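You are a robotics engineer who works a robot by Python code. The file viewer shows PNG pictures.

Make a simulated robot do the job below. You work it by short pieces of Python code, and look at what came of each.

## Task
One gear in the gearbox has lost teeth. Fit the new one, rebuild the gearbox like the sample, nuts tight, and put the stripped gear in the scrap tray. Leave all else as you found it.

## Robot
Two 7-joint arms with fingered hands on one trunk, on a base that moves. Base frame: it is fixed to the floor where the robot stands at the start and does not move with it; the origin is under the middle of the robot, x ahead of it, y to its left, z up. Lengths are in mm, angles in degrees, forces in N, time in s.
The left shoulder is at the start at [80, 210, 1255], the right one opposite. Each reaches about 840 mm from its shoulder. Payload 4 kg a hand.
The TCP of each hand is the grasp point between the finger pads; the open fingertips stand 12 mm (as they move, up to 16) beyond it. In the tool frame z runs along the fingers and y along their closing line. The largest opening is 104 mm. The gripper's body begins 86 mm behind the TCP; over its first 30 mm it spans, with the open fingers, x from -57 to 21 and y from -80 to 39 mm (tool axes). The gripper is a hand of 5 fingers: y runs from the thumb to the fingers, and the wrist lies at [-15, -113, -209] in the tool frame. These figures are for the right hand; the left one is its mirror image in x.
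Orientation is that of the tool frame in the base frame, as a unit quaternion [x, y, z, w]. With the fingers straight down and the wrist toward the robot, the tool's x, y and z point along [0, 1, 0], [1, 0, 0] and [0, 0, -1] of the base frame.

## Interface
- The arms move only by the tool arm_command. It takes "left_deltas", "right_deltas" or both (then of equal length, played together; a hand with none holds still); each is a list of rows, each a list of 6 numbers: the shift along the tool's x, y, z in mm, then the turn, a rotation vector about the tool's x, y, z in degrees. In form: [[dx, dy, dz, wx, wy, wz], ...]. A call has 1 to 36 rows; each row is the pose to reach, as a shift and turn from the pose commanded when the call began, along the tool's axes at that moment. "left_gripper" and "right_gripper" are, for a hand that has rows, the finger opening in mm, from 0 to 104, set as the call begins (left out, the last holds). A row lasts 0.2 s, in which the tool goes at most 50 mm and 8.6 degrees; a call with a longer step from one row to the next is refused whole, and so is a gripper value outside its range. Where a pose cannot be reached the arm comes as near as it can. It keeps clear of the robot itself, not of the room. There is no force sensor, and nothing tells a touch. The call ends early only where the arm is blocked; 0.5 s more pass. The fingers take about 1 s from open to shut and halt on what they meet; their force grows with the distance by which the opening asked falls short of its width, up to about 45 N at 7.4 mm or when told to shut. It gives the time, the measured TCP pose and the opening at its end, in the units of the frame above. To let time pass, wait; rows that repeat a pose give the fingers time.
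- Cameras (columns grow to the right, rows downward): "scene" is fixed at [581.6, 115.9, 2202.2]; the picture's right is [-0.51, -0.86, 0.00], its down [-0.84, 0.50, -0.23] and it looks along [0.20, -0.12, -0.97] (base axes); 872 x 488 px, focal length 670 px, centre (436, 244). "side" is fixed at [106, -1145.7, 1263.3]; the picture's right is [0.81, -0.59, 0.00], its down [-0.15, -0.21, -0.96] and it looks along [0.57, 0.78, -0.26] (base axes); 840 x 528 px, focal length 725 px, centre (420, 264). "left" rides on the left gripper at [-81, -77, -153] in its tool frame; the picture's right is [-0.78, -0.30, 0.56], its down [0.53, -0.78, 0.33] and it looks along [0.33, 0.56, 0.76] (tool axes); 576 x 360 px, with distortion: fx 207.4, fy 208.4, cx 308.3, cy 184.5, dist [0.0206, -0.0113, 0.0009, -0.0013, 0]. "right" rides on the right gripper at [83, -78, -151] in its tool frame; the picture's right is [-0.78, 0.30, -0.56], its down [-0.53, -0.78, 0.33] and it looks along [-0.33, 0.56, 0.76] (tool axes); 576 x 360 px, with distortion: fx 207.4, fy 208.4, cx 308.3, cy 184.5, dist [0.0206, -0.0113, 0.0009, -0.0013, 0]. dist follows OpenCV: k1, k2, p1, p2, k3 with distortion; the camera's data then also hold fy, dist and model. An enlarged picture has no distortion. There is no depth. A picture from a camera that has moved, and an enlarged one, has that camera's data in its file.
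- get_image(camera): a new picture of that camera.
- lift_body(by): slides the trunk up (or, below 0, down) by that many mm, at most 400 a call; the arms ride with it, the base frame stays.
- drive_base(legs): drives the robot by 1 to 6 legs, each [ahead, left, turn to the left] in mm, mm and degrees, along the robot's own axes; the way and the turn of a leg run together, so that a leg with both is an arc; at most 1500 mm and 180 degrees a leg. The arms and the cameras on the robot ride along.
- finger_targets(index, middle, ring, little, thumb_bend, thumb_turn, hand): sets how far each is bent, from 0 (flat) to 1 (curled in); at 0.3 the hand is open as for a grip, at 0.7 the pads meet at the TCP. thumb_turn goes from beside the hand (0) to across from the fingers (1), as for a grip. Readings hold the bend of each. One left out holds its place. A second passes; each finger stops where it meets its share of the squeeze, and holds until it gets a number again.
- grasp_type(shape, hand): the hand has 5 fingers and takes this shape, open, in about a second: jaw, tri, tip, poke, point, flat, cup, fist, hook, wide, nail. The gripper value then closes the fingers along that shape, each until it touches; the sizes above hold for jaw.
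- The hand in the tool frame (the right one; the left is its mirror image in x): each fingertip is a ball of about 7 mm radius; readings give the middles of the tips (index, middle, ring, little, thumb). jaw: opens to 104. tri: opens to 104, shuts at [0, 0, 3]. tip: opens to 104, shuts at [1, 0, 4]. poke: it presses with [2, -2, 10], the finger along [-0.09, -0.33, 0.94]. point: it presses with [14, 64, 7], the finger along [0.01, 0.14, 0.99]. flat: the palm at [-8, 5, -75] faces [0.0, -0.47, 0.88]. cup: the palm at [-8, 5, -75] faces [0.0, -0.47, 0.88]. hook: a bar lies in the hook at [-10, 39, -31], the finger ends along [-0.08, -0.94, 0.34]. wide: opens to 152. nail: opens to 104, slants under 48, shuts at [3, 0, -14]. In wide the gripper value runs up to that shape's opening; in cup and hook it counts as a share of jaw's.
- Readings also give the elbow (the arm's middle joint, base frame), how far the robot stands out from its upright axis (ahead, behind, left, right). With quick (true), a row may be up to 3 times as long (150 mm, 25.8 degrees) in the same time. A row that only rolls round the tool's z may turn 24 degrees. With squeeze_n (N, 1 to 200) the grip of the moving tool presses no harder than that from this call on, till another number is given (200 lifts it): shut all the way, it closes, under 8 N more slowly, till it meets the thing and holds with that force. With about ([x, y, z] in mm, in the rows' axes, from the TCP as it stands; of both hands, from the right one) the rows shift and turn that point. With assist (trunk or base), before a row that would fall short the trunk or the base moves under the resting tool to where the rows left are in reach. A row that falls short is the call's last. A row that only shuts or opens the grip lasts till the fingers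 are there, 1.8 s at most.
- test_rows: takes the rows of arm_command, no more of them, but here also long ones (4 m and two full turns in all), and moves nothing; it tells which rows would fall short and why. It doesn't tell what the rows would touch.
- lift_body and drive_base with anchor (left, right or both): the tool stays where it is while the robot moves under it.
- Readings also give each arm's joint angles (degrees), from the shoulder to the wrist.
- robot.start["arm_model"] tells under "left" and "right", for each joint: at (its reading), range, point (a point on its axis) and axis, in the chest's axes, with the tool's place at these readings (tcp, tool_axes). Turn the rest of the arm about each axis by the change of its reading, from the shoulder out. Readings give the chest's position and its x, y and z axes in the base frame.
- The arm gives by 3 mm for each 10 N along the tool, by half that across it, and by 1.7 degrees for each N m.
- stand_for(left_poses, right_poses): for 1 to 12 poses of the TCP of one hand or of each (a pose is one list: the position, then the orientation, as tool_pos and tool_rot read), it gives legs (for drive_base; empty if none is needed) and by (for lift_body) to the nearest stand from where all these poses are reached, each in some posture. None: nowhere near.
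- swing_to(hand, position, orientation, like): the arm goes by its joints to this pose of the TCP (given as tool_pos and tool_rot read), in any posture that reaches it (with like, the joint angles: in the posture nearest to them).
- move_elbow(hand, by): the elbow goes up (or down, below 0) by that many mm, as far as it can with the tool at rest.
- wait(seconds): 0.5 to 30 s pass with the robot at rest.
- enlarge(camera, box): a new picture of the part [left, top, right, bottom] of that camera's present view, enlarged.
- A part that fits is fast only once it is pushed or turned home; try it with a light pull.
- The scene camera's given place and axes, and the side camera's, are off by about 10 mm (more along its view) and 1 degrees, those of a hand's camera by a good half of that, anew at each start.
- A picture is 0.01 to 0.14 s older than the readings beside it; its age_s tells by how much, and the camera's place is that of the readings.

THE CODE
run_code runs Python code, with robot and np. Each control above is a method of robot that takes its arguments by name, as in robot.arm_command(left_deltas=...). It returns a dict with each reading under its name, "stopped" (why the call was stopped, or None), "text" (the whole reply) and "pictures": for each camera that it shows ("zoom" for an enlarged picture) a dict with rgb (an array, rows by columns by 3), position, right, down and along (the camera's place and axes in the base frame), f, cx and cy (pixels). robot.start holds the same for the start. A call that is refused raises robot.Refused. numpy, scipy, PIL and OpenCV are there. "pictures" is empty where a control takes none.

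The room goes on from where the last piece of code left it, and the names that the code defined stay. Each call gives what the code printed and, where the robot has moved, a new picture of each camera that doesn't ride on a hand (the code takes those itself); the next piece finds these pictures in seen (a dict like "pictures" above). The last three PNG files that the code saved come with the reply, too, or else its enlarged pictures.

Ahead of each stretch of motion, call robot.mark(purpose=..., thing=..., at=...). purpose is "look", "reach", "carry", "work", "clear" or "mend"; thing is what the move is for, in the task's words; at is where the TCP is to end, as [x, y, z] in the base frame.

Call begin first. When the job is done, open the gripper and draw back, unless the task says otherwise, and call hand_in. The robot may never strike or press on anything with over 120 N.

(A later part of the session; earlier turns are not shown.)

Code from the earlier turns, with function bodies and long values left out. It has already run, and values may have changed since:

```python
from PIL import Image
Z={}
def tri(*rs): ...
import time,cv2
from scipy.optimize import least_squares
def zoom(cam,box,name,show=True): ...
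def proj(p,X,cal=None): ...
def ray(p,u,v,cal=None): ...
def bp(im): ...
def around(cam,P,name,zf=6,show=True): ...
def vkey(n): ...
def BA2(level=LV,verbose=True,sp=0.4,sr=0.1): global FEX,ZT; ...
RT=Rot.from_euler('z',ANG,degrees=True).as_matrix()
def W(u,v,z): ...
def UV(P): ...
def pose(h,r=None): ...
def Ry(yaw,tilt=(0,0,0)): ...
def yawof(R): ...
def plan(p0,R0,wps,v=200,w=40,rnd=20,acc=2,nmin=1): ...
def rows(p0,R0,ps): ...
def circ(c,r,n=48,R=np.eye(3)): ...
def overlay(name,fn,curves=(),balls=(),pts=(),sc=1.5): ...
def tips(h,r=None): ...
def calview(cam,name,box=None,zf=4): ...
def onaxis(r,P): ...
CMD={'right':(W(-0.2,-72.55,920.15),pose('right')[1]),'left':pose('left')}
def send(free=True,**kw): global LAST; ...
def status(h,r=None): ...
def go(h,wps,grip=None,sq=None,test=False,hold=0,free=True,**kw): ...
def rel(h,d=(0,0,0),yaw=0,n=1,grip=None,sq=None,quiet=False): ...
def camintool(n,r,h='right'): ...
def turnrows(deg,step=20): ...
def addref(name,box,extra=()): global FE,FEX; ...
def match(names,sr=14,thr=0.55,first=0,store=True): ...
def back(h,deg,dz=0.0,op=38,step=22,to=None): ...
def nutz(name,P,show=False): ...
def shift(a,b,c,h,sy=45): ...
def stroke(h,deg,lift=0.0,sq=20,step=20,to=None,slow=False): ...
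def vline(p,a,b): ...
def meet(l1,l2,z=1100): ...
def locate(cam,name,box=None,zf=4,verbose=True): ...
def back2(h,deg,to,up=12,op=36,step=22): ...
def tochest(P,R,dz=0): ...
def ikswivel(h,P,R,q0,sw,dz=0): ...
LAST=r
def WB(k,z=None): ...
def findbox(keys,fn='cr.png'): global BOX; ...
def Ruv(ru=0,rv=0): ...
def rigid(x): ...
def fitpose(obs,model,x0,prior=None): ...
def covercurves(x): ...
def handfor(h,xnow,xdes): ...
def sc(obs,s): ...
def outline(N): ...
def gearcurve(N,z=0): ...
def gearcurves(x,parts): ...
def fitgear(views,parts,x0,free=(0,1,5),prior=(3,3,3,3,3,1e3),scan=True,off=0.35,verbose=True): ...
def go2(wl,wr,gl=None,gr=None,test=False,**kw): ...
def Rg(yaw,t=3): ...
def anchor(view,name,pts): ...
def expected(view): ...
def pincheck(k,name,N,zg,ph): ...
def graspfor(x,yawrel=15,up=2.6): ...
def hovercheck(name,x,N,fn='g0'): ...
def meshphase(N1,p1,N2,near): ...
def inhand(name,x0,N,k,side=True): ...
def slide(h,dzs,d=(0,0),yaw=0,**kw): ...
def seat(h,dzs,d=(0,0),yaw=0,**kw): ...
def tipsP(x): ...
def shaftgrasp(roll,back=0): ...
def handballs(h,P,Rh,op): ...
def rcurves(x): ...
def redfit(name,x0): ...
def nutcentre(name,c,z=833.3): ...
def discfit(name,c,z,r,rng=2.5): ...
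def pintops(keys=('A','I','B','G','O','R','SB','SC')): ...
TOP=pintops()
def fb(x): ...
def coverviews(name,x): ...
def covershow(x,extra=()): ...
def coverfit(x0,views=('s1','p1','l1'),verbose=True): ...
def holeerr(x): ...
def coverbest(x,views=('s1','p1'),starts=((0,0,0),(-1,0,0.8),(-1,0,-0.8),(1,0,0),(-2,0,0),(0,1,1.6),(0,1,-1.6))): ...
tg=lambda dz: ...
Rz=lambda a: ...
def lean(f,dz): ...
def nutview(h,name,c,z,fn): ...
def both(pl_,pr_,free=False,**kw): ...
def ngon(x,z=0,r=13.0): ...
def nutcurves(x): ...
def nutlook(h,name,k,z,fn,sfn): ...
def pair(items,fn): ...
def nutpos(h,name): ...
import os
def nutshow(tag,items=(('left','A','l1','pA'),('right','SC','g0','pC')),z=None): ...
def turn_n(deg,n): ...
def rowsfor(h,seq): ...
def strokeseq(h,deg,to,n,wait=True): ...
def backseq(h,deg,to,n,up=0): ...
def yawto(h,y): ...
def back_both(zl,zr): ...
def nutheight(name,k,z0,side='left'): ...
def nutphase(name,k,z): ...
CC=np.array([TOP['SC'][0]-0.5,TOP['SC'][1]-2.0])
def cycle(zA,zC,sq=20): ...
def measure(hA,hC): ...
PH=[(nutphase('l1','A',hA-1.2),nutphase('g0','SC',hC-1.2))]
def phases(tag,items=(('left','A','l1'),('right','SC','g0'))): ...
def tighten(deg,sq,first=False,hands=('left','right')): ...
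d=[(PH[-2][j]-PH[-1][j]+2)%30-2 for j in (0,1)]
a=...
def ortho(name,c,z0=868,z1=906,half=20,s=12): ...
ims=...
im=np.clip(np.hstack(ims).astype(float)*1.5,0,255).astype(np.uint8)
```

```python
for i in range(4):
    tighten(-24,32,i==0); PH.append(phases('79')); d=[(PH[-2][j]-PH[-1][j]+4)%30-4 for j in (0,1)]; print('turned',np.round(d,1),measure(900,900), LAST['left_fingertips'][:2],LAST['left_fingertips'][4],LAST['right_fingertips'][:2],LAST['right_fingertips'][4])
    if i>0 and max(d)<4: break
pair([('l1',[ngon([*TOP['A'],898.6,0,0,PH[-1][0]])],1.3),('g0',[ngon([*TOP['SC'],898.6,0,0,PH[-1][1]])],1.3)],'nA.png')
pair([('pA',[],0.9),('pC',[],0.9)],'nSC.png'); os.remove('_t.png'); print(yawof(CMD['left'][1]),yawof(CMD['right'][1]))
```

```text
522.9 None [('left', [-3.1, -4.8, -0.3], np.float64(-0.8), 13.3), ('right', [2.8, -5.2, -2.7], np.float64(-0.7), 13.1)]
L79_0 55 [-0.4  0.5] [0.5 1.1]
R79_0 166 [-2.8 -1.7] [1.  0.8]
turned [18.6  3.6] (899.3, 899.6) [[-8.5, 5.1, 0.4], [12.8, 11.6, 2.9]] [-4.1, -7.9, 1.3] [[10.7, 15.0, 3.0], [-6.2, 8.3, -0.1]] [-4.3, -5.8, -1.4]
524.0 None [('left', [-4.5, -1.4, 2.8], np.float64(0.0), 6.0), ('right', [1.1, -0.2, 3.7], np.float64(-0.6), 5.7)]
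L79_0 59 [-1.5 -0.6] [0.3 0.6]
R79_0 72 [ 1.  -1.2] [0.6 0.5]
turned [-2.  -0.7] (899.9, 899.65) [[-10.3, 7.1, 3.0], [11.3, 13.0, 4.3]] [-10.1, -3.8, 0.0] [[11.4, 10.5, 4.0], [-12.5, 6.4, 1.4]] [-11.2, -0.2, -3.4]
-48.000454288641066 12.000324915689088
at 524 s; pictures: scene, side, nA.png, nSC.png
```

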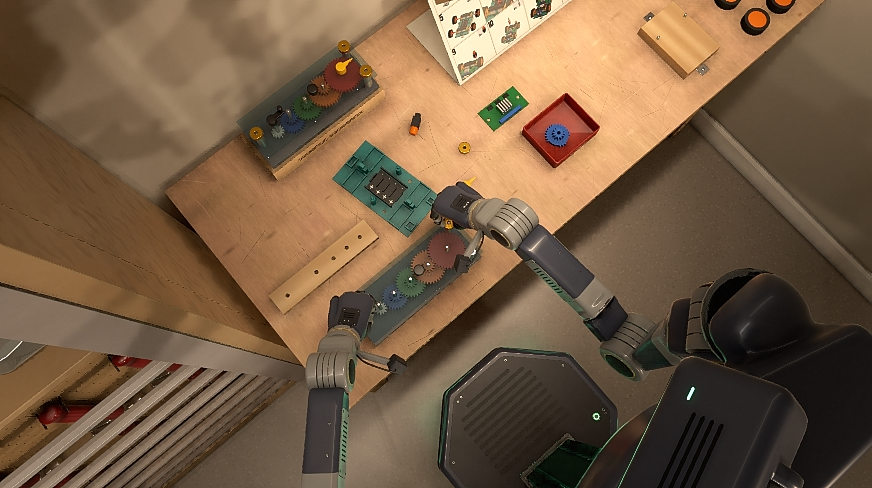

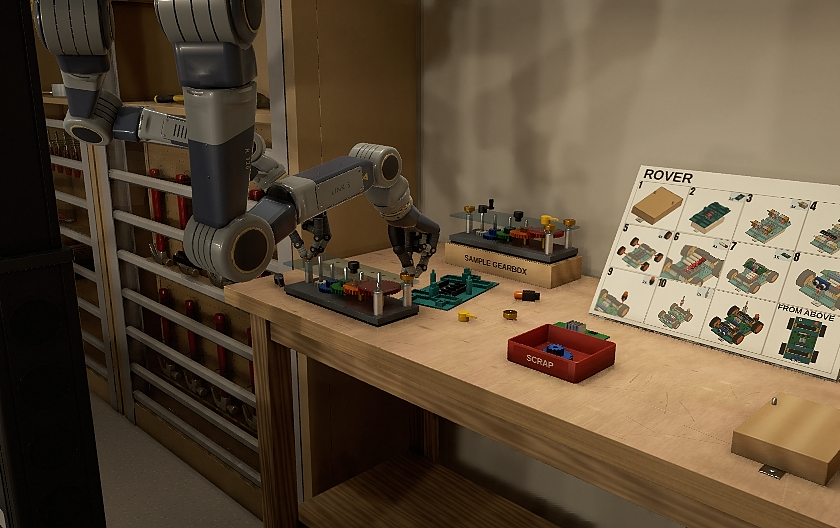

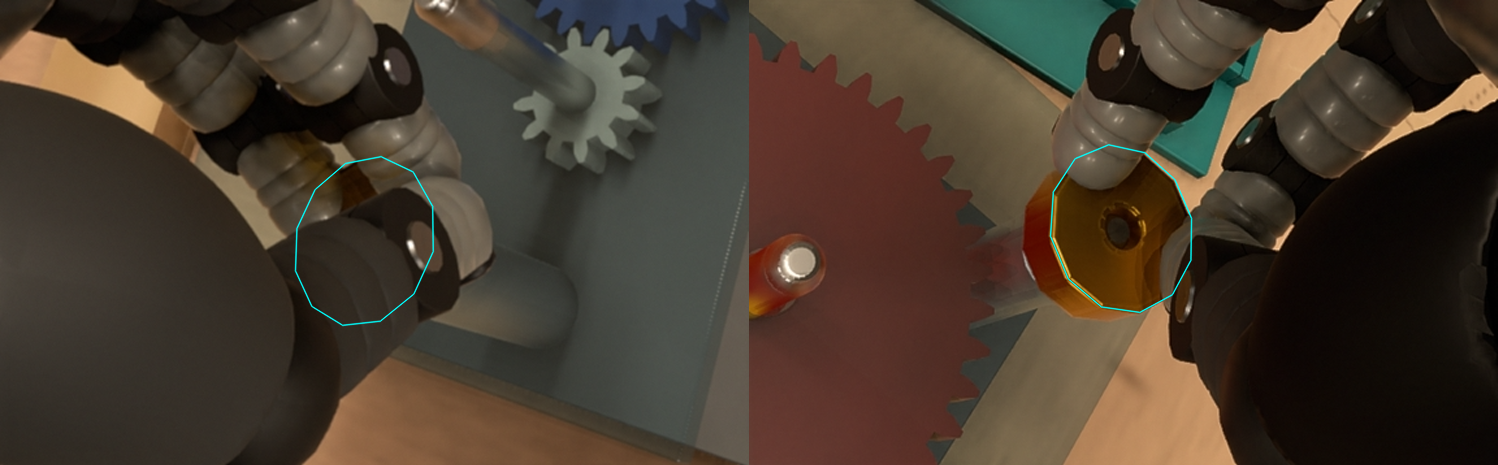

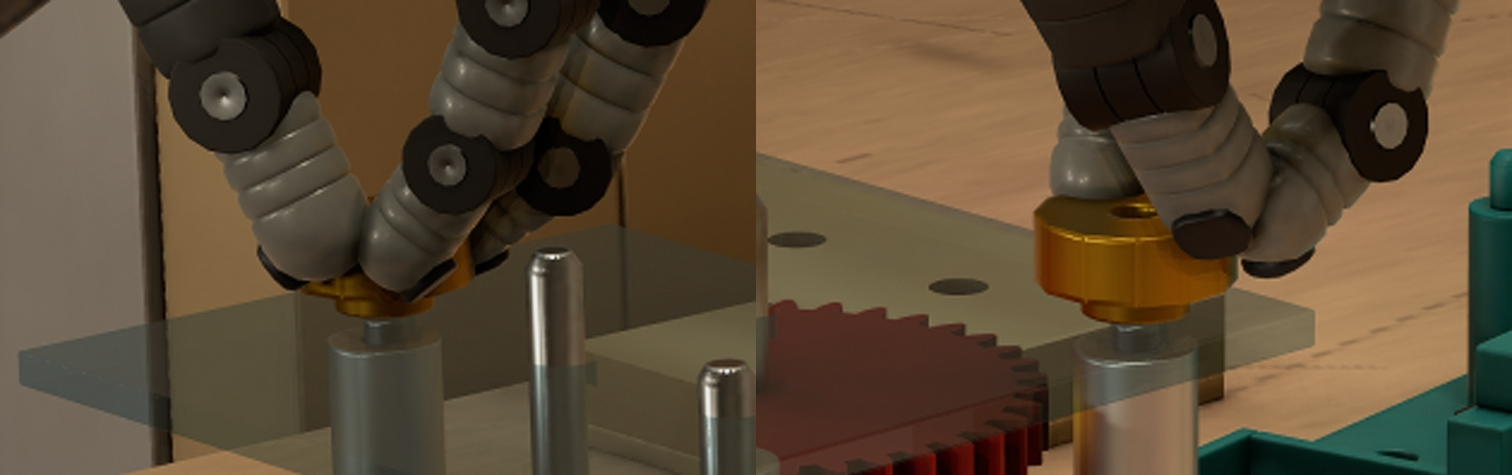

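```python
robot.mark(purpose='clear',thing='nuts',at=[float(v) for v in CMD['right'][0]+[0,0,4]])
pL,RL=CMD['left']; pR,RR=CMD['right']
both([(pL+[0,0,1],RL),(pL+[0,0,3],RL)],[(pR+[0,0,2],RR),(pR+[0,0,3],RR)],left_gripper=35,right_gripper=35,squeeze_n=20); status('left'); status('right')
T2=pintops(('SB','I','R','B'))
PH.append(phases('80')); print(PH[-4:],measure(900,900))
pair([('l1',[ngon([*TOP['A'],898.6,0,0,PH[-1][0]])],1.3),('g0',[ngon([*TOP['SC'],898.6,0,0,PH[-1][1]])],1.3)],'nA.png')
pair([('pA',[],0.9),('pC',[],0.9)],'nSC.png'); os.remove('_t.png')
```

```text
left t 525.7 cmd [ -1.3 142.8 902.9] -48.0 err [-0.8 -0.3  0.3] [0.1 0.1 0. ] w 36.9 stopped None
   tips [-9.5, 25.2, 4.4] [8.7, 25.8, 3.9] [0.3, -26.1, 3.0] q [62.1, 55.7, -108.1, 92.4, 60.7, -40.0, -11.5] elbow [-280.6  439.9 1171.5] chestz 1335.9
right t 525.7 cmd [  35.2 -110.   902.9] 12.0 err [-0.   0.7  0.3] [-0.2 -0.2 -0.3] w 35.1 stopped None
   tips [8.6, 25.1, 4.2] [-9.1, 24.1, 3.5] [-0.1, -25.3, 3.2] q [-38.9, 10.0, 31.0, 92.3, -2.3, -63.8, -5.1] elbow [-364.2 -181.4 1040.1] chestz 1335.9
SB [-40.72, -110.03] off [-4.23, -1.45] 0.81
I [-1.24, 103.67] off [0.26, 0.07] 0.92
R [-0.72, -71.8] off [-0.05, 0.6] 0.91
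B [-1.11, 65.58] off [0.2, -0.02] 0.99
L80_0 50 [0.  1.3] [0.4 0.7]
R80_0 77 [-0.4 -0.4] [0.5 0.5]
[[22.2, 18.7], [3.6, 15.1], [5.6, 15.8], [25.3, 17.4]] (899.9, 899.6)
at 526 s; pictures: scene, side, cr.png, nA.png, nSC.png
```

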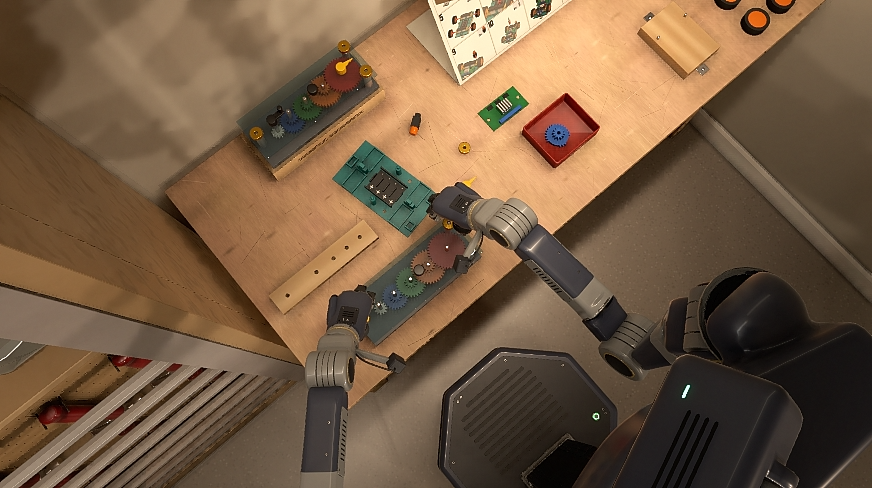

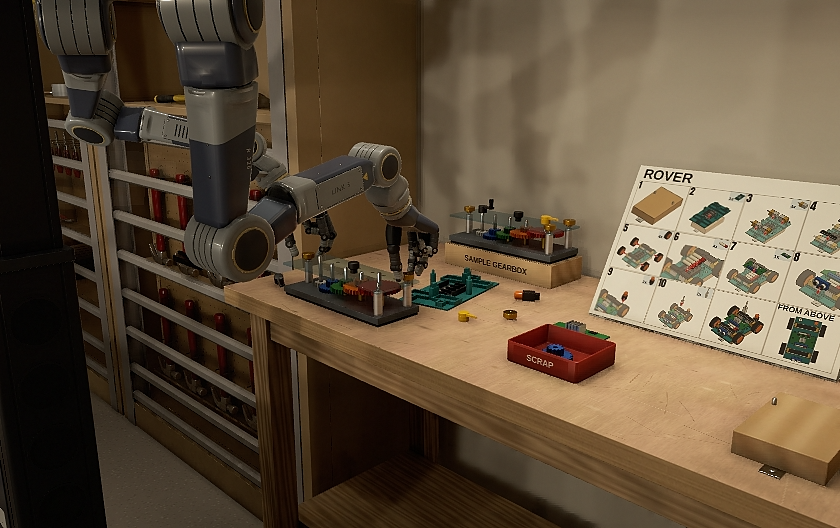

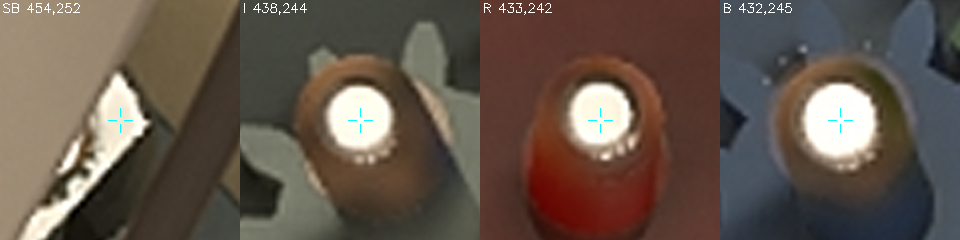

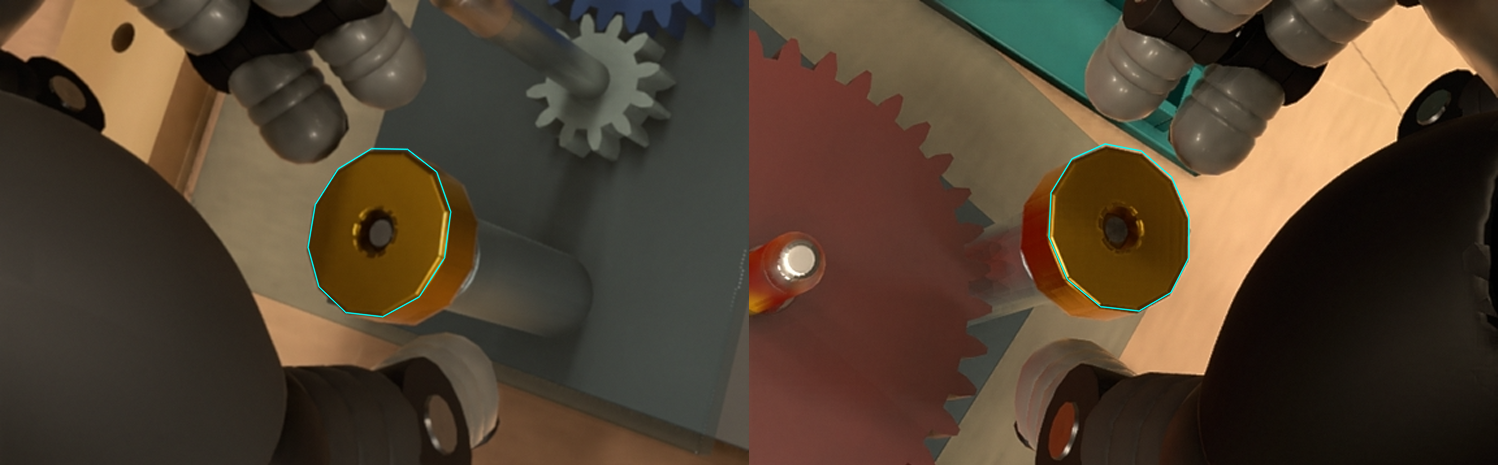

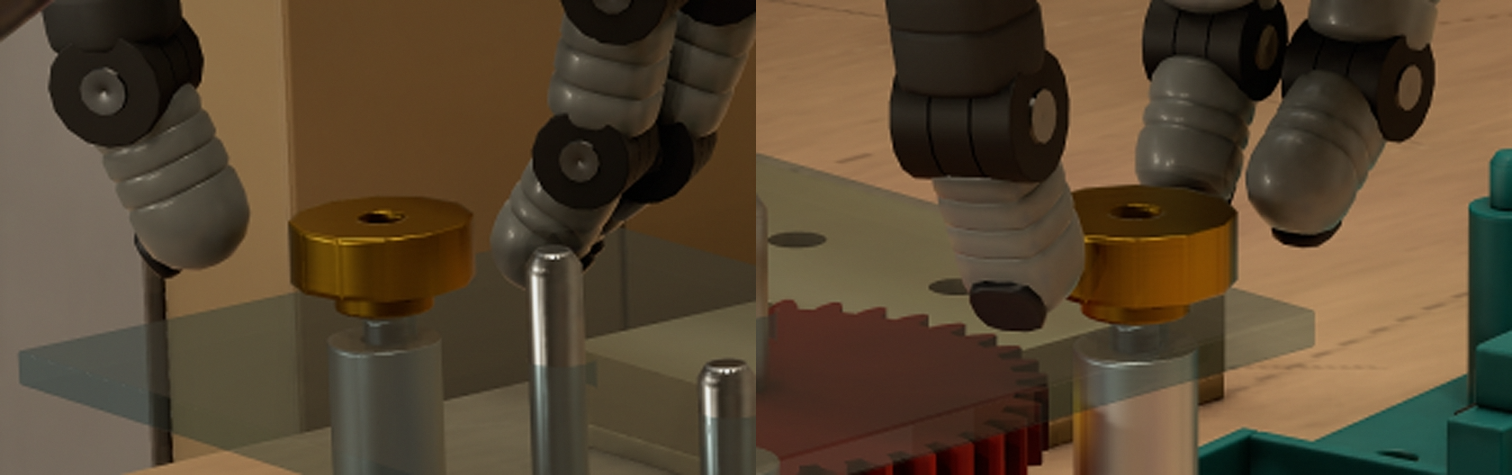

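```python
robot.mark(purpose='work',thing='nuts: tighten',at=[float(v) for v in W(*TOP['SC'],899.2)])
pL,RL=CMD['left']; pR,RR=CMD['right']
both([(W(TOP['A'][0]-0.6,TOP['A'][1]-0.1,899.2),RL)],[(W(CC[0]-0.2,CC[1]+0.6,899.2),RR)])
both([CMD['left']]*2,[CMD['right']]*2,left_gripper=17.5,right_gripper=17.5,squeeze_n=28)
def rep():
    PH.append(phases('81')); d=[(PH[-2][j]-PH[-1][j]+4)%30-4 for j in (0,1)]
    print('turned',np.round(d,1),PH[-1],measure(900,900), LAST['left_fingertips'][:2],LAST['left_fingertips'][4],LAST['right_fingertips'][:2],LAST['right_fingertips'][4]); return d
rep()
for i in range(3):
    tighten(-24,28); d=rep()
    if (i>0 and max(d)<4) or min(LAST['left_gripper_width'],LAST['right_gripper_width'])<12: break
pair([('l1',[ngon([*TOP['A'],898.6,0,0,PH[-1][0]])],1.3),('g0',[ngon([*TOP['SC'],898.6,0,0,PH[-1][1]])],1.3)],'nA.png')
pair([('pA',[],0.9),('pC',[],0.9)],'nSC.png'); os.remove('_t.png'); print(yawof(CMD['left'][1]),yawof(CMD['right'][1]))
```

```text
L81_0 55 [-1.1  2.4] [0.5 0.9]
R81_0 72 [ 0.4 -1. ] [0.3 0.7]
turned [-3.   8.1] [28.3, 9.3] (899.95, 900.95) [[-8.8, 14.5, 3.6], [8.5, 13.8, 2.9]] [0.7, -16.3, 2.2] [[8.3, 13.6, 3.7], [-9.6, 14.8, 2.2]] [0.0, -14.7, 2.6]
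529.9 None [('left', [0.1, 0.5, -0.5], np.float64(0.0), 14.9), ('right', [0.4, 0.3, -0.3], np.float64(0.0), 11.5)]
L81_0 90 [-1.7  2.2] [0.5 0.9]
R81_0 71 [ 0.7 -1.3] [0.2 0.4]
turned [-0.4 23.8] [28.7, 15.5] (899.9, 899.65) [[-8.8, 13.6, 4.4], [9.0, 14.4, 3.5]] [-1.2, -15.9, 3.0] [[9.2, 13.0, 4.6], [-9.3, 14.3, 4.2]] [0.6, -15.1, 2.4]
-72.00045253997872 -11.999650272125749
at 530 s; pictures: scene, side, nA.png, nSC.png
```

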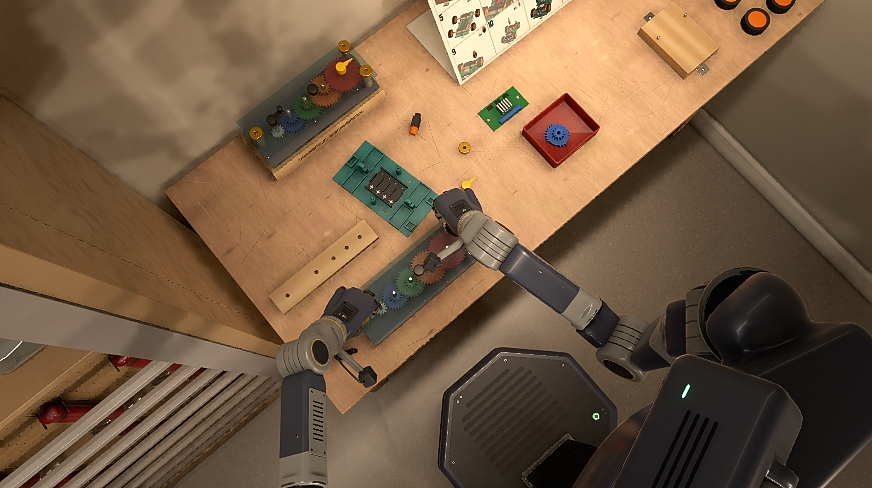

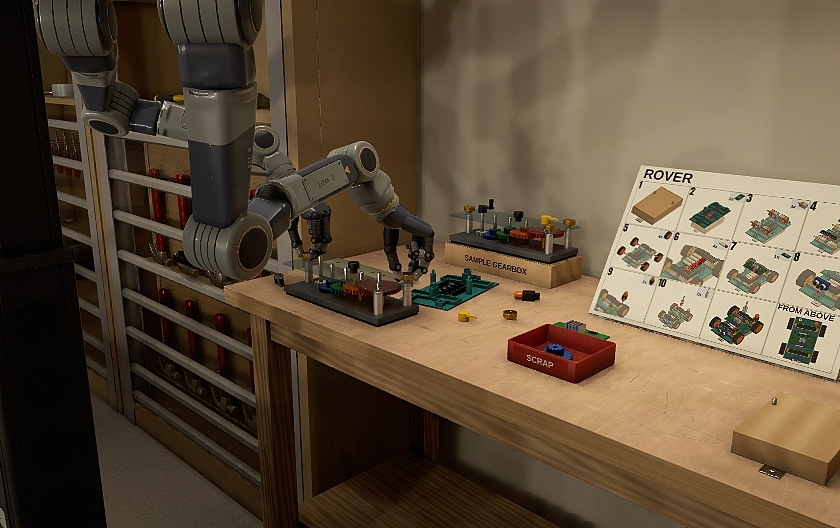

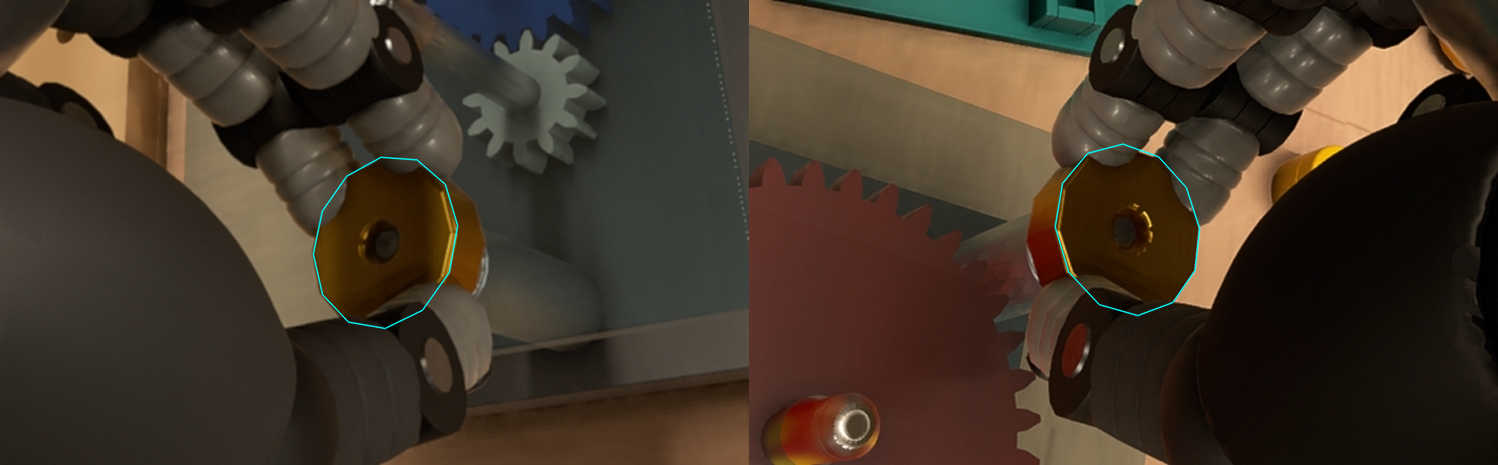

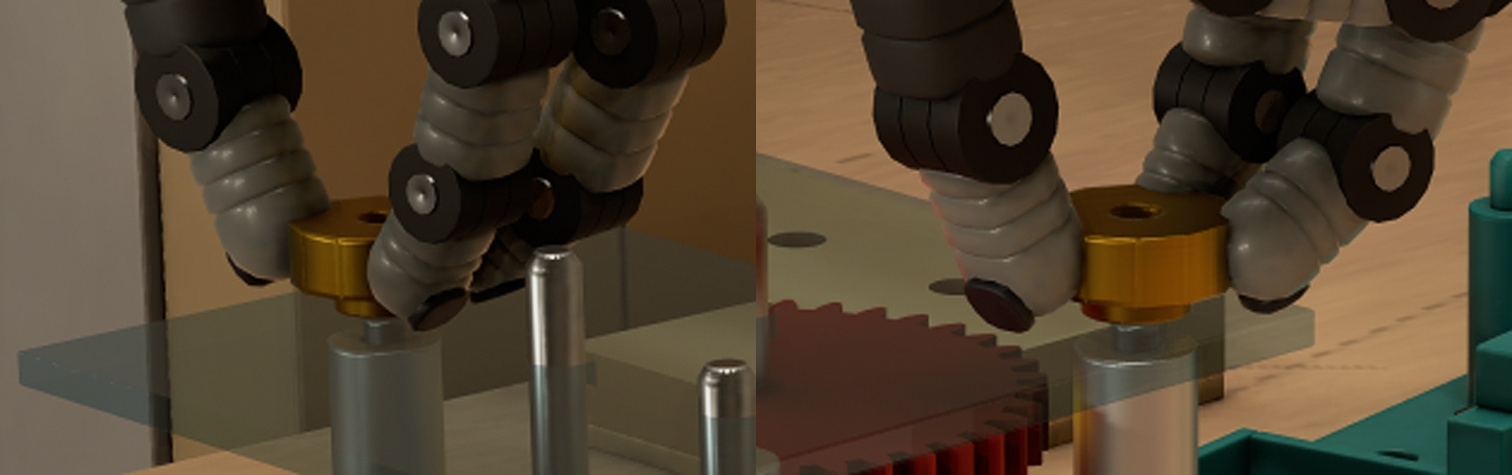

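```python
def topview(name,k,z=898.6,half=16,s=12):
    p=Z[name]; X,Y=np.meshgrid(np.arange(half,-half,-1/s),np.arange(half,-half,-1/s))
    P=W(0,0,z)+np.c_[TOP[k][0]+Y.ravel(),TOP[k][1]+X.ravel(),0*X.ravel()]@RT.T; uv=proj(p,P)
    im=cv2.remap(np.ascontiguousarray(p['rgb']).astype(np.uint8),(uv[:,0]-.5).reshape(X.shape).astype(np.float32),(uv[:,1]-.5).reshape(X.shape).astype(np.float32),cv2.INTER_CUBIC)
    return np.clip(im*1.6,0,255).astype(np.uint8)
TV=[[topview('l1','A')],[topview('g0','SC')]]
for i in range(2):
    tighten(-15,28); rep(); TV[0].append(topview('l1','A')); TV[1].append(topview('g0','SC'))
Image.fromarray(np.vstack([np.hstack(t) for t in TV])).save('tv.png')
```

```text
531.8 None [('left', [0.1, 0.4, 1.0], np.float64(0.0), 13.3), ('right', [0.0, 0.7, -0.5], np.float64(0.1), 11.8)]
L81_0 77 [-4.8  2.4] [1.9 1.2]
R81_0 89 [ 0.7 -0.1] [0.2 0.5]
turned [ 0.  25.6] [28.7, 19.9] (899.9, 899.7) [[-8.8, 14.3, 4.0], [9.7, 12.9, 3.7]] [1.6, -16.4, 2.1] [[9.2, 13.0, 4.6], [-9.1, 12.9, 3.7]] [0.2, -14.8, 2.7]
533.0 None [('left', [0.1, 0.2, -0.1], np.float64(-0.1), 10.8), ('right', [-1.1, -0.6, 0.1], np.float64(-0.2), 11.5)]
L81_0 74 [-4.2  0.3] [1.9 0.8]
R81_0 103 [ 1.3 -0.2] [0.4 0.5]
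turned [2.7 3.9] [26.0, 16.0] (899.85, 899.65) [[-9.0, 12.2, 3.5], [9.3, 11.8, 5.5]] [0.2, -15.9, 3.3] [[9.0, 13.5, 5.2], [-9.1, 12.9, 3.7]] [-1.5, -16.1, 2.7]
at 533 s; pictures: scene, side, tv.png
```

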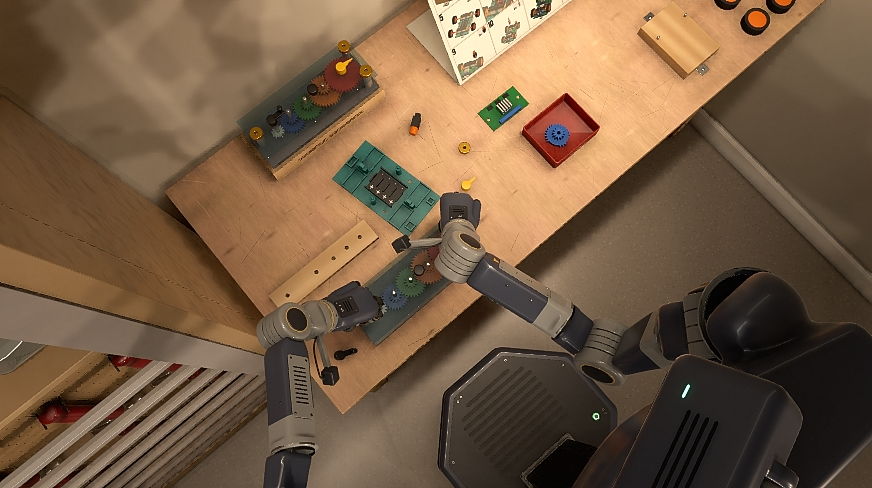

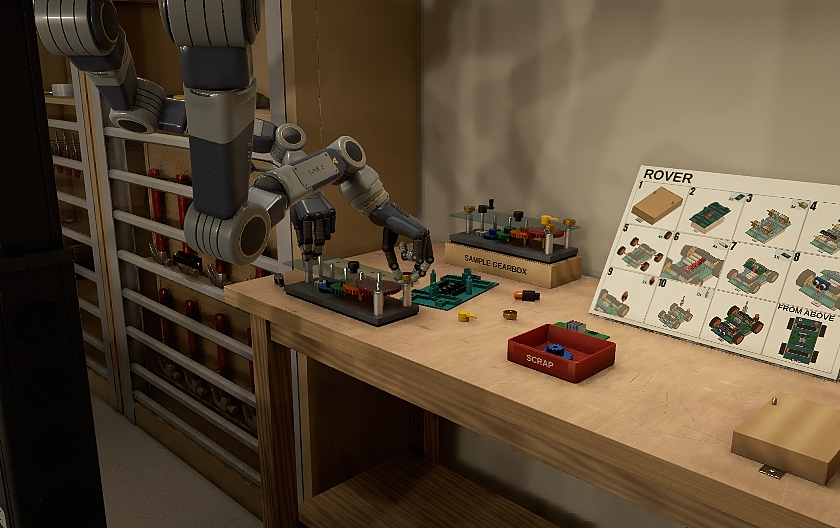

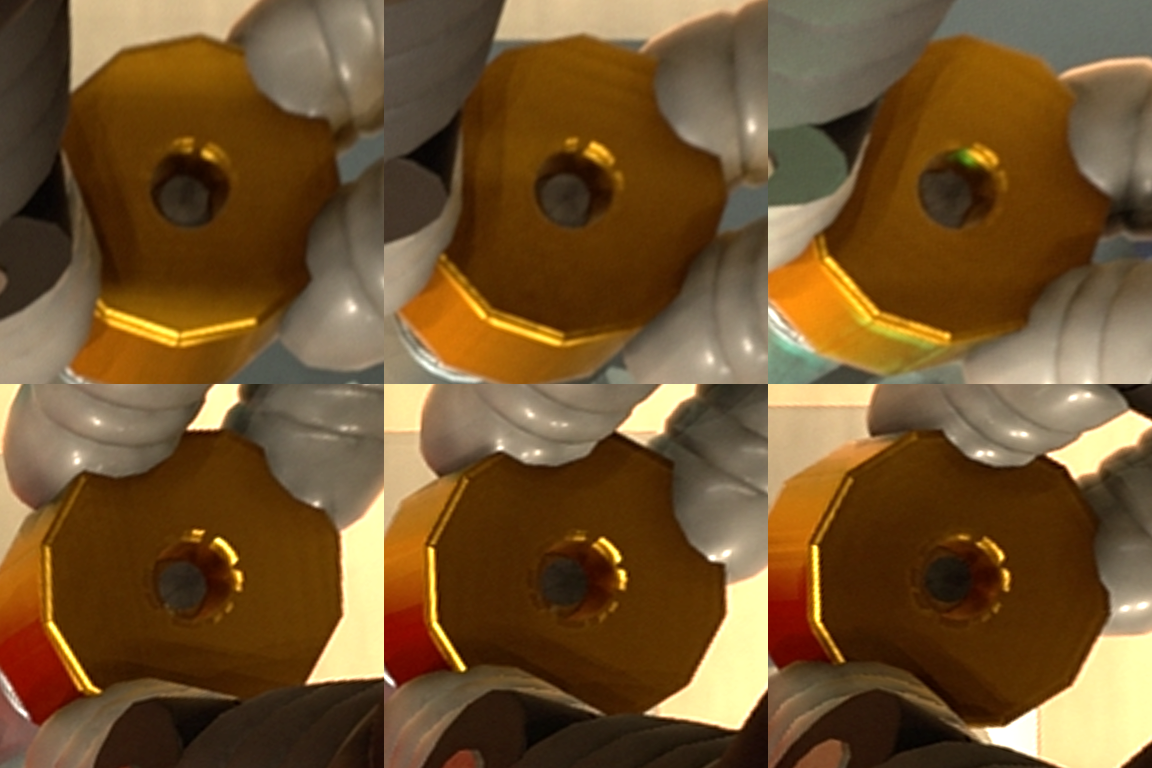

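```python
T0={'A':np.array([0,143.]),'SB':np.array([-36,-109.]),'SC':np.array([36,-109.])}
Tsave=dict(TOP); TOP.update(T0); ims=[]
for i,(k,p) in enumerate(Z.items()):
    if i>40: break
    if p['cam']=='scene' and p['f']>2500:
        for s in T0:
            u,v=proj(p,W(*T0[s],898.8))
            if 40<u<830 and 40<v<450: print(i,k,round(p['f']),s,nutphase(k,s,898.9)); ims.append(topview(k,s))
TOP.update(Tsave)
if ims: Image.fromarray((np.hstack(ims[:4])/1.6).astype(np.uint8)).save('tv.png')
```

```text
0 s1 2536 A 1.9
0 s1 2536 SB 18.6
29 SC1_4 2682 SB 24.8
29 SC1_4 2682 SC 28.8
30 SC1_5 2682 SB 24.8
30 SC1_5 2682 SC 28.9
31 SC1_6 2682 A 4.2
32 SC1_7 2682 A 4.2
at 533 s; pictures: tv.png
```

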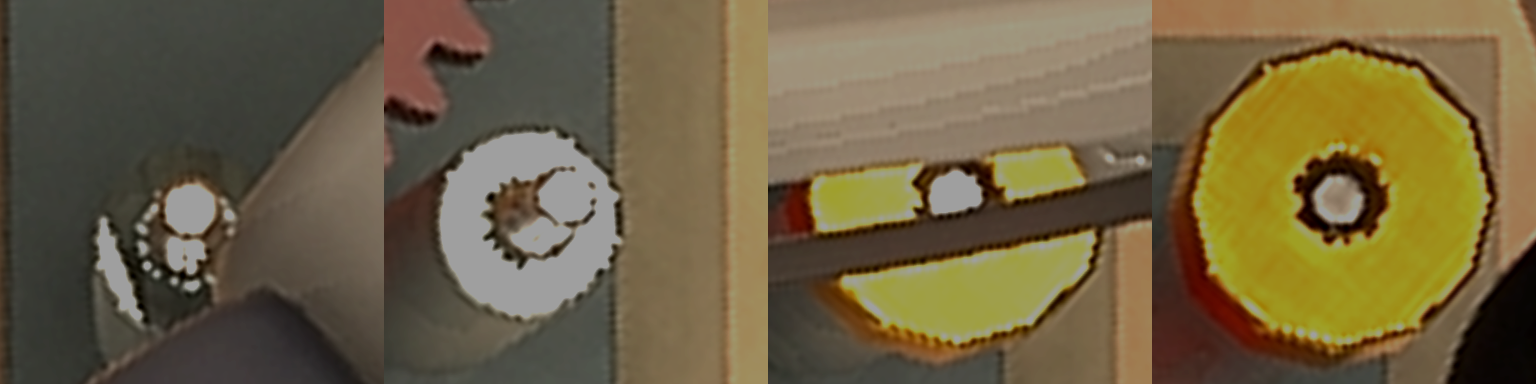

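```python
TV=[[topview('l1','A')],[topview('g0','SC')]]
z3=np.zeros(3)
r=send(free=False,left_deltas=rowsfor('left',[(z3,-12),(z3,-33)]),right_deltas=rowsfor('right',[(z3,-14),(z3,-37)]),squeeze_n=28)
print(r['left_err'],r['right_err']); rep(); TV[0].append(topview('l1','A')); TV[1].append(topview('g0','SC'))
Image.fromarray(np.vstack([np.hstack(t) for t in TV])).save('tv.png')
```

```text
(array([-1.5,  1.8,  0.1]), array([-0.1, -0.1,  0.1])) (array([0. , 1.8, 0.1]), array([-0.3, -0.3, -0.1]))
L81_0 3 [-1.2  1.2] [0.2 0.6]
R81_0 108 [0.4 0.9] [0.3 0.4]
turned [ 5.1 -1.1] [20.9, 17.1] (900.7, 899.6) [[-9.0, 12.2, 3.5], [9.3, 11.8, 5.5]] [-3.1, -15.8, 4.0] [[9.7, 13.7, 4.7], [-9.8, 14.0, 4.5]] [-1.5, -14.6, 4.3]
at 534 s; pictures: scene, side, tv.png
```

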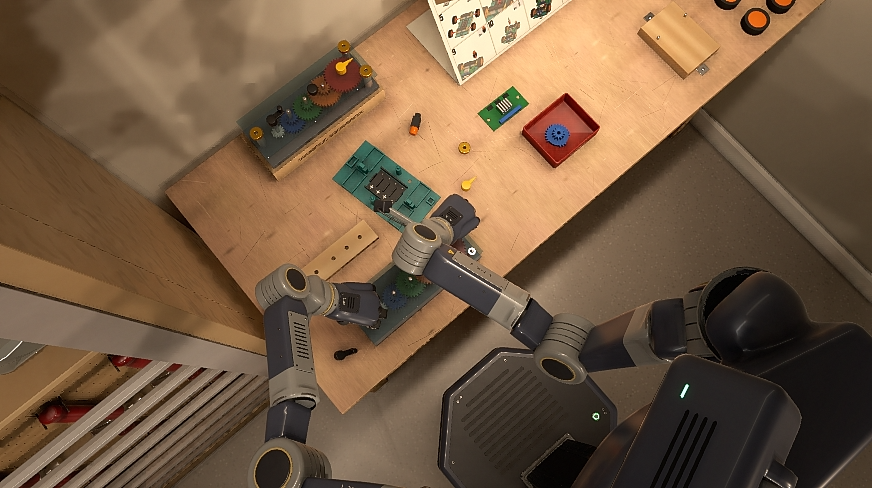

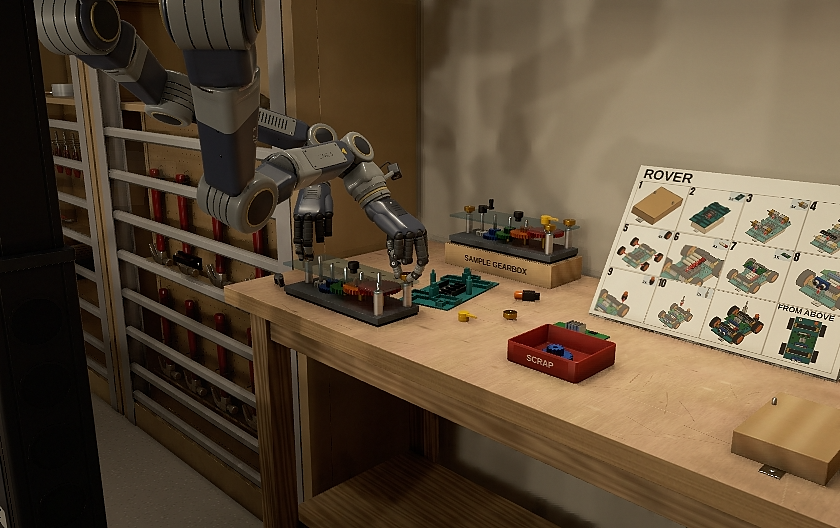

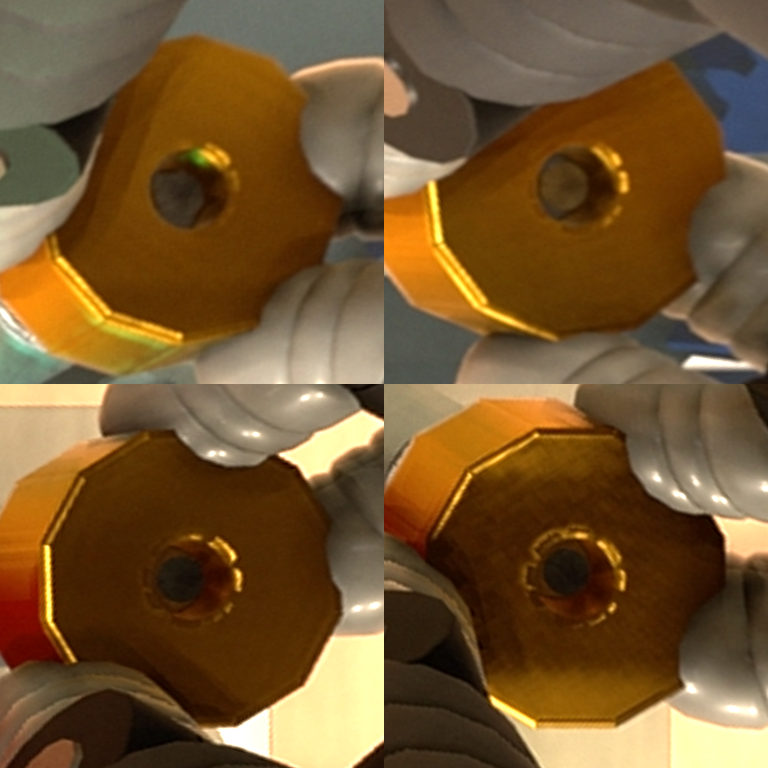

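```python
around('scene',W(-15,220,835),'cs',16,True); around('side',W(-15,220,835),'cp',16,True)
zoom('side',[440,185,600,285],'samp',True)
```

```text
at 534 s; pictures: cs.png, cp.png, samp.png
```

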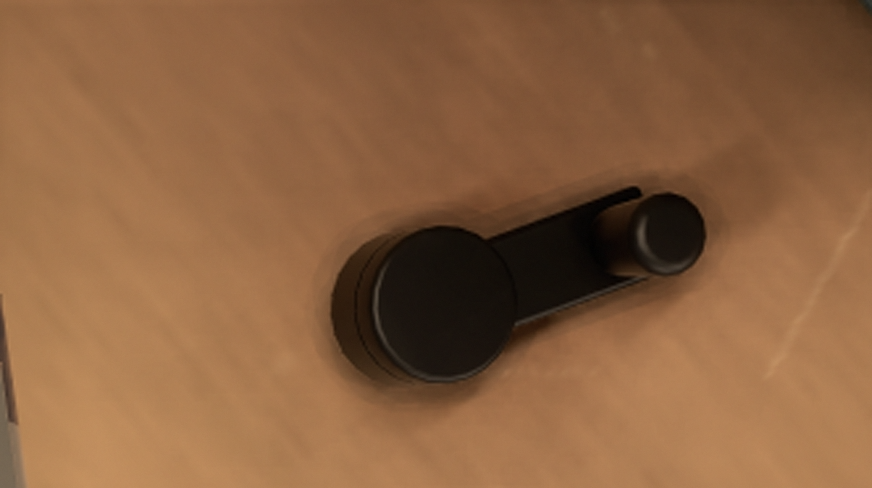

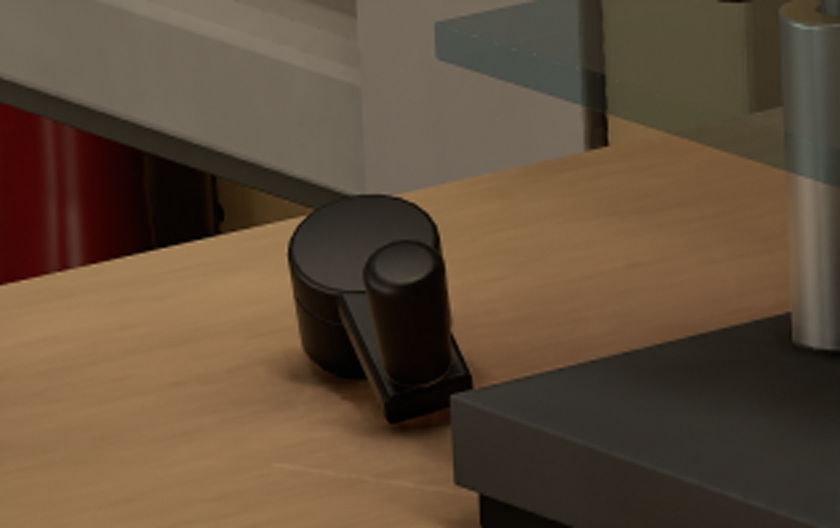

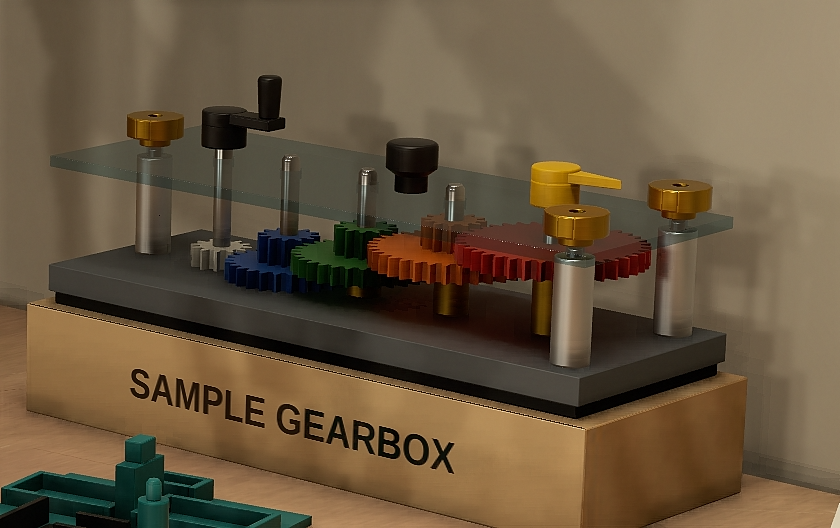

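```python
h0=tri(ray(Z['cs'],445,303),ray(Z['cp'],364,243)); h1=tri(ray(Z['cs'],670,234),ray(Z['cp'],404,261)); print(UV(h0[0]),h0[1],UV(h1[0]),h1[1])
# the crank on the untouched gearbox, for its dimensions
overlay('d1','d1o.png',[circ(W(0,103,907),10),circ(W(0,103,891),10)],sc=1.3)
def crankcurves(x,L=26,Hh=18.5):
    o,R=rigid(x); T=lambda P:o+np.array(P,float)@R.T
    return [circ(o,10,R=R),circ(T([0,0,-15]),10,R=R),circ(T([0,-L,Hh]),4.5,R=R),circ(T([0,-L,-0.5]),5,R=R),T([[6,-8,-0.5],[6,-L-5,-0.5],[-6,-L-5,-0.5],[-6,-8,-0.5]]),T([[6,-L-5,-4.5],[-6,-L-5,-4.5]])]
d=UV(h1[0])-UV(h0[0]); print(d,np.linalg.norm(d),np.degrees(np.arctan2(d[0],-d[1])))
ph=np.degrees(np.arctan2(d[0],-d[1])); tl=np.degrees(np.arctan2(18.5,26)-np.arctan2(d[2],np.hypot(d[0],d[1])))
xk=np.r_[UV(h0[0]),tl*np.cos(np.radians(ph)),tl*np.sin(np.radians(ph)),ph]; print(xk)
pair([('cs',crankcurves(xk),0.9),('cp',crankcurves(xk),0.9)],'ck.png'); os.remove('_t.png')
```

```text
[-21.5 223.8 837.6] [0.0, 0.0] [-33.8 196.3 843.2] [0.1, 0.1]
[-12.4 -27.5   5.7] 30.68379898611856 -24.25851927890732
[-21.5 223.8 837.6  22.6 -10.2 -24.3]
at 534 s; pictures: d1o.png, ck.png
```

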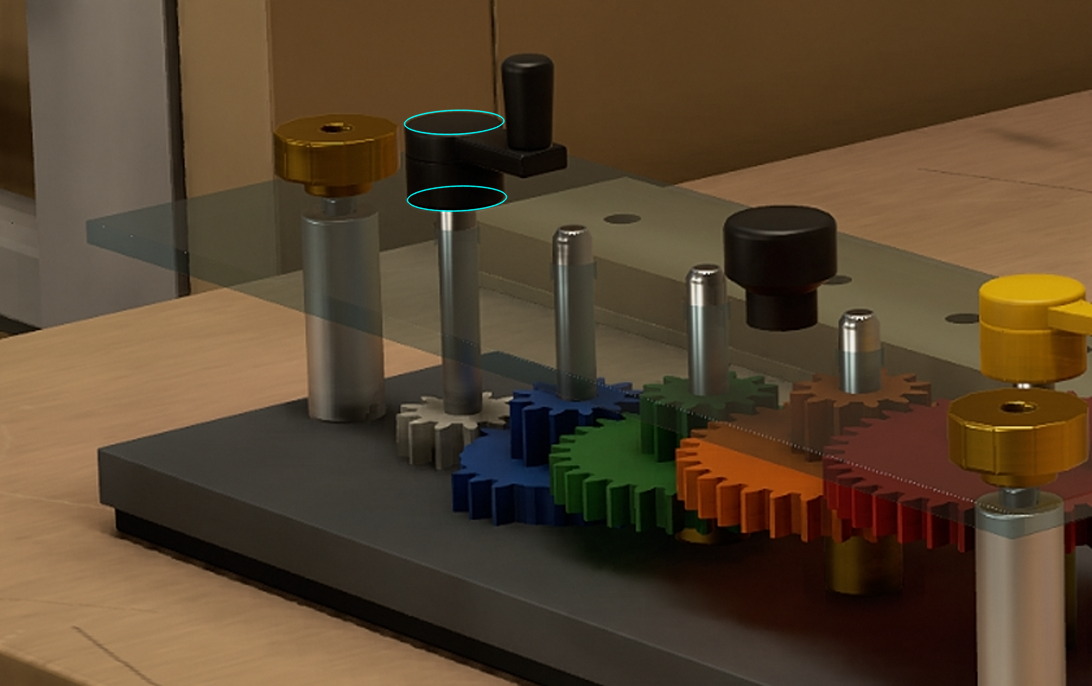

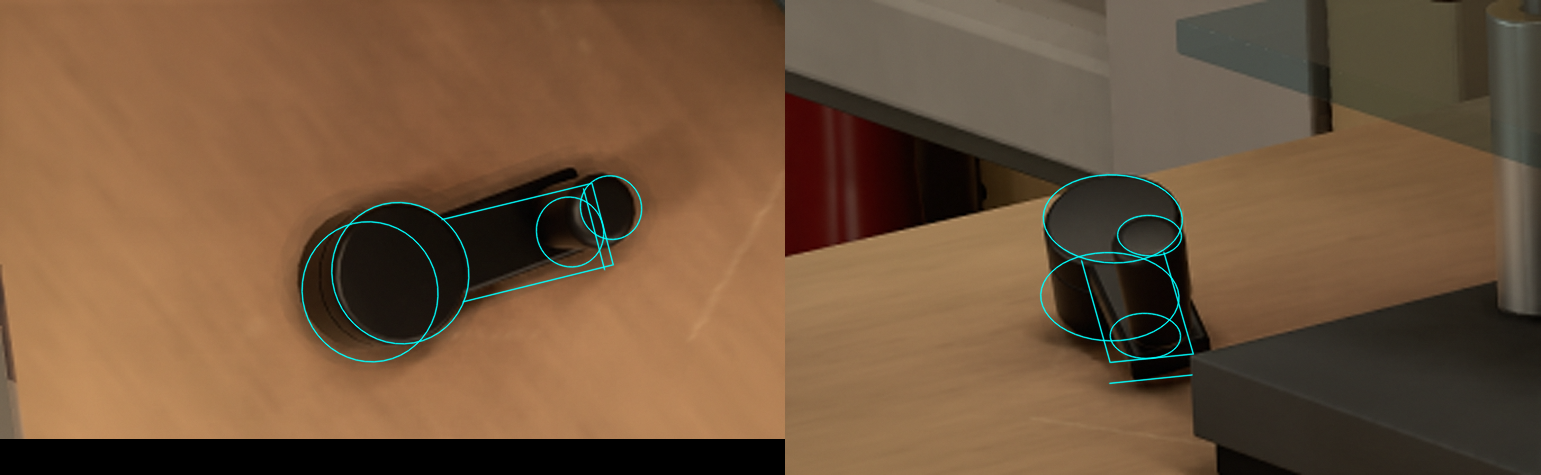

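```python
def kp(q):
    L,Hh,E,w,zt,zb=q
    return dict(hub=[0,0,0],han=[0,-L,Hh],nt=[-w,-E,zt],ft=[w,-E,zt],nb=[-w,-E,zb],fb=[w,-E,zb])
ob1=[('cs','hub',445,303),('cp','hub',364,243),('cs','han',670,234),('cp','han',404,261),('cs','ft',639,187),('cp','nt',386,403),('cp','ft',471,374),('cp','nb',389,423),('cp','fb',472,387)]
ob0=[('d1',k,u/1.3,v/1.3) for k,u,v in (('han',527,60),('nt',523,157),('ft',567,148),('nb',523,178),('fb',567,167))]
def f(y):
    M=kp(y[6:12]); out=[]
    for ob,x in ((ob1,y[:6]),(ob0,[0,103,907,0,0,y[12]])):
        o,R=rigid(np.array(x,float))
        for n_,k,u,v in ob:
            P=o+R@np.array(M[k]); p=Z[n_]; out+=list((proj(p,P)-(u,v))*np.linalg.norm(P-p['position'])/p['f'])
    return np.r_[out,y[12]/10]
s=least_squares(f,np.r_[xk,24,19,29,6,-1,-5,0],loss='soft_l1',f_scale=0.4); print(s.x.round(2).tolist(),np.abs(s.fun).max())
xk=s.x[:6]; KQ=s.x[6:12]
def crankcurves(x):
    L,Hh,E,w,zt,zb=KQ; o,R=rigid(np.array(x,float)); T=lambda P:o+np.array(P,float)@R.T
    return [circ(o,10,R=R),circ(T([0,0,-16]),10,R=R),circ(T([0,-L,Hh]),4.5,R=R),T([[w,-8,zt],[w,-E,zt],[-w,-E,zt],[-w,-8,zt]]),T([[w,-E,zb],[-w,-E,zb]])]
o,R=rigid(xk); print('axis',R[:,2]@RT,'lowest hub',crankcurves(xk)[1][:,2].min(),'arm',crankcurves(xk)[4][:,2])
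pair([('cs',crankcurves(xk),0.9),('cp',crankcurves(xk),0.9)],'ck.png'); os.remove('_t.png')
```

```text
[-21.56, 223.75, 837.66, 18.89, -17.9, -20.3, 25.02, 17.38, 29.47, 5.65, -1.02, -4.98, -0.04] 1.409829912766609
axis [-0.3 -0.3  0.9] lowest hub 818.900696559461 arm [822.3 820.3]
at 534 s; pictures: ck.png
```

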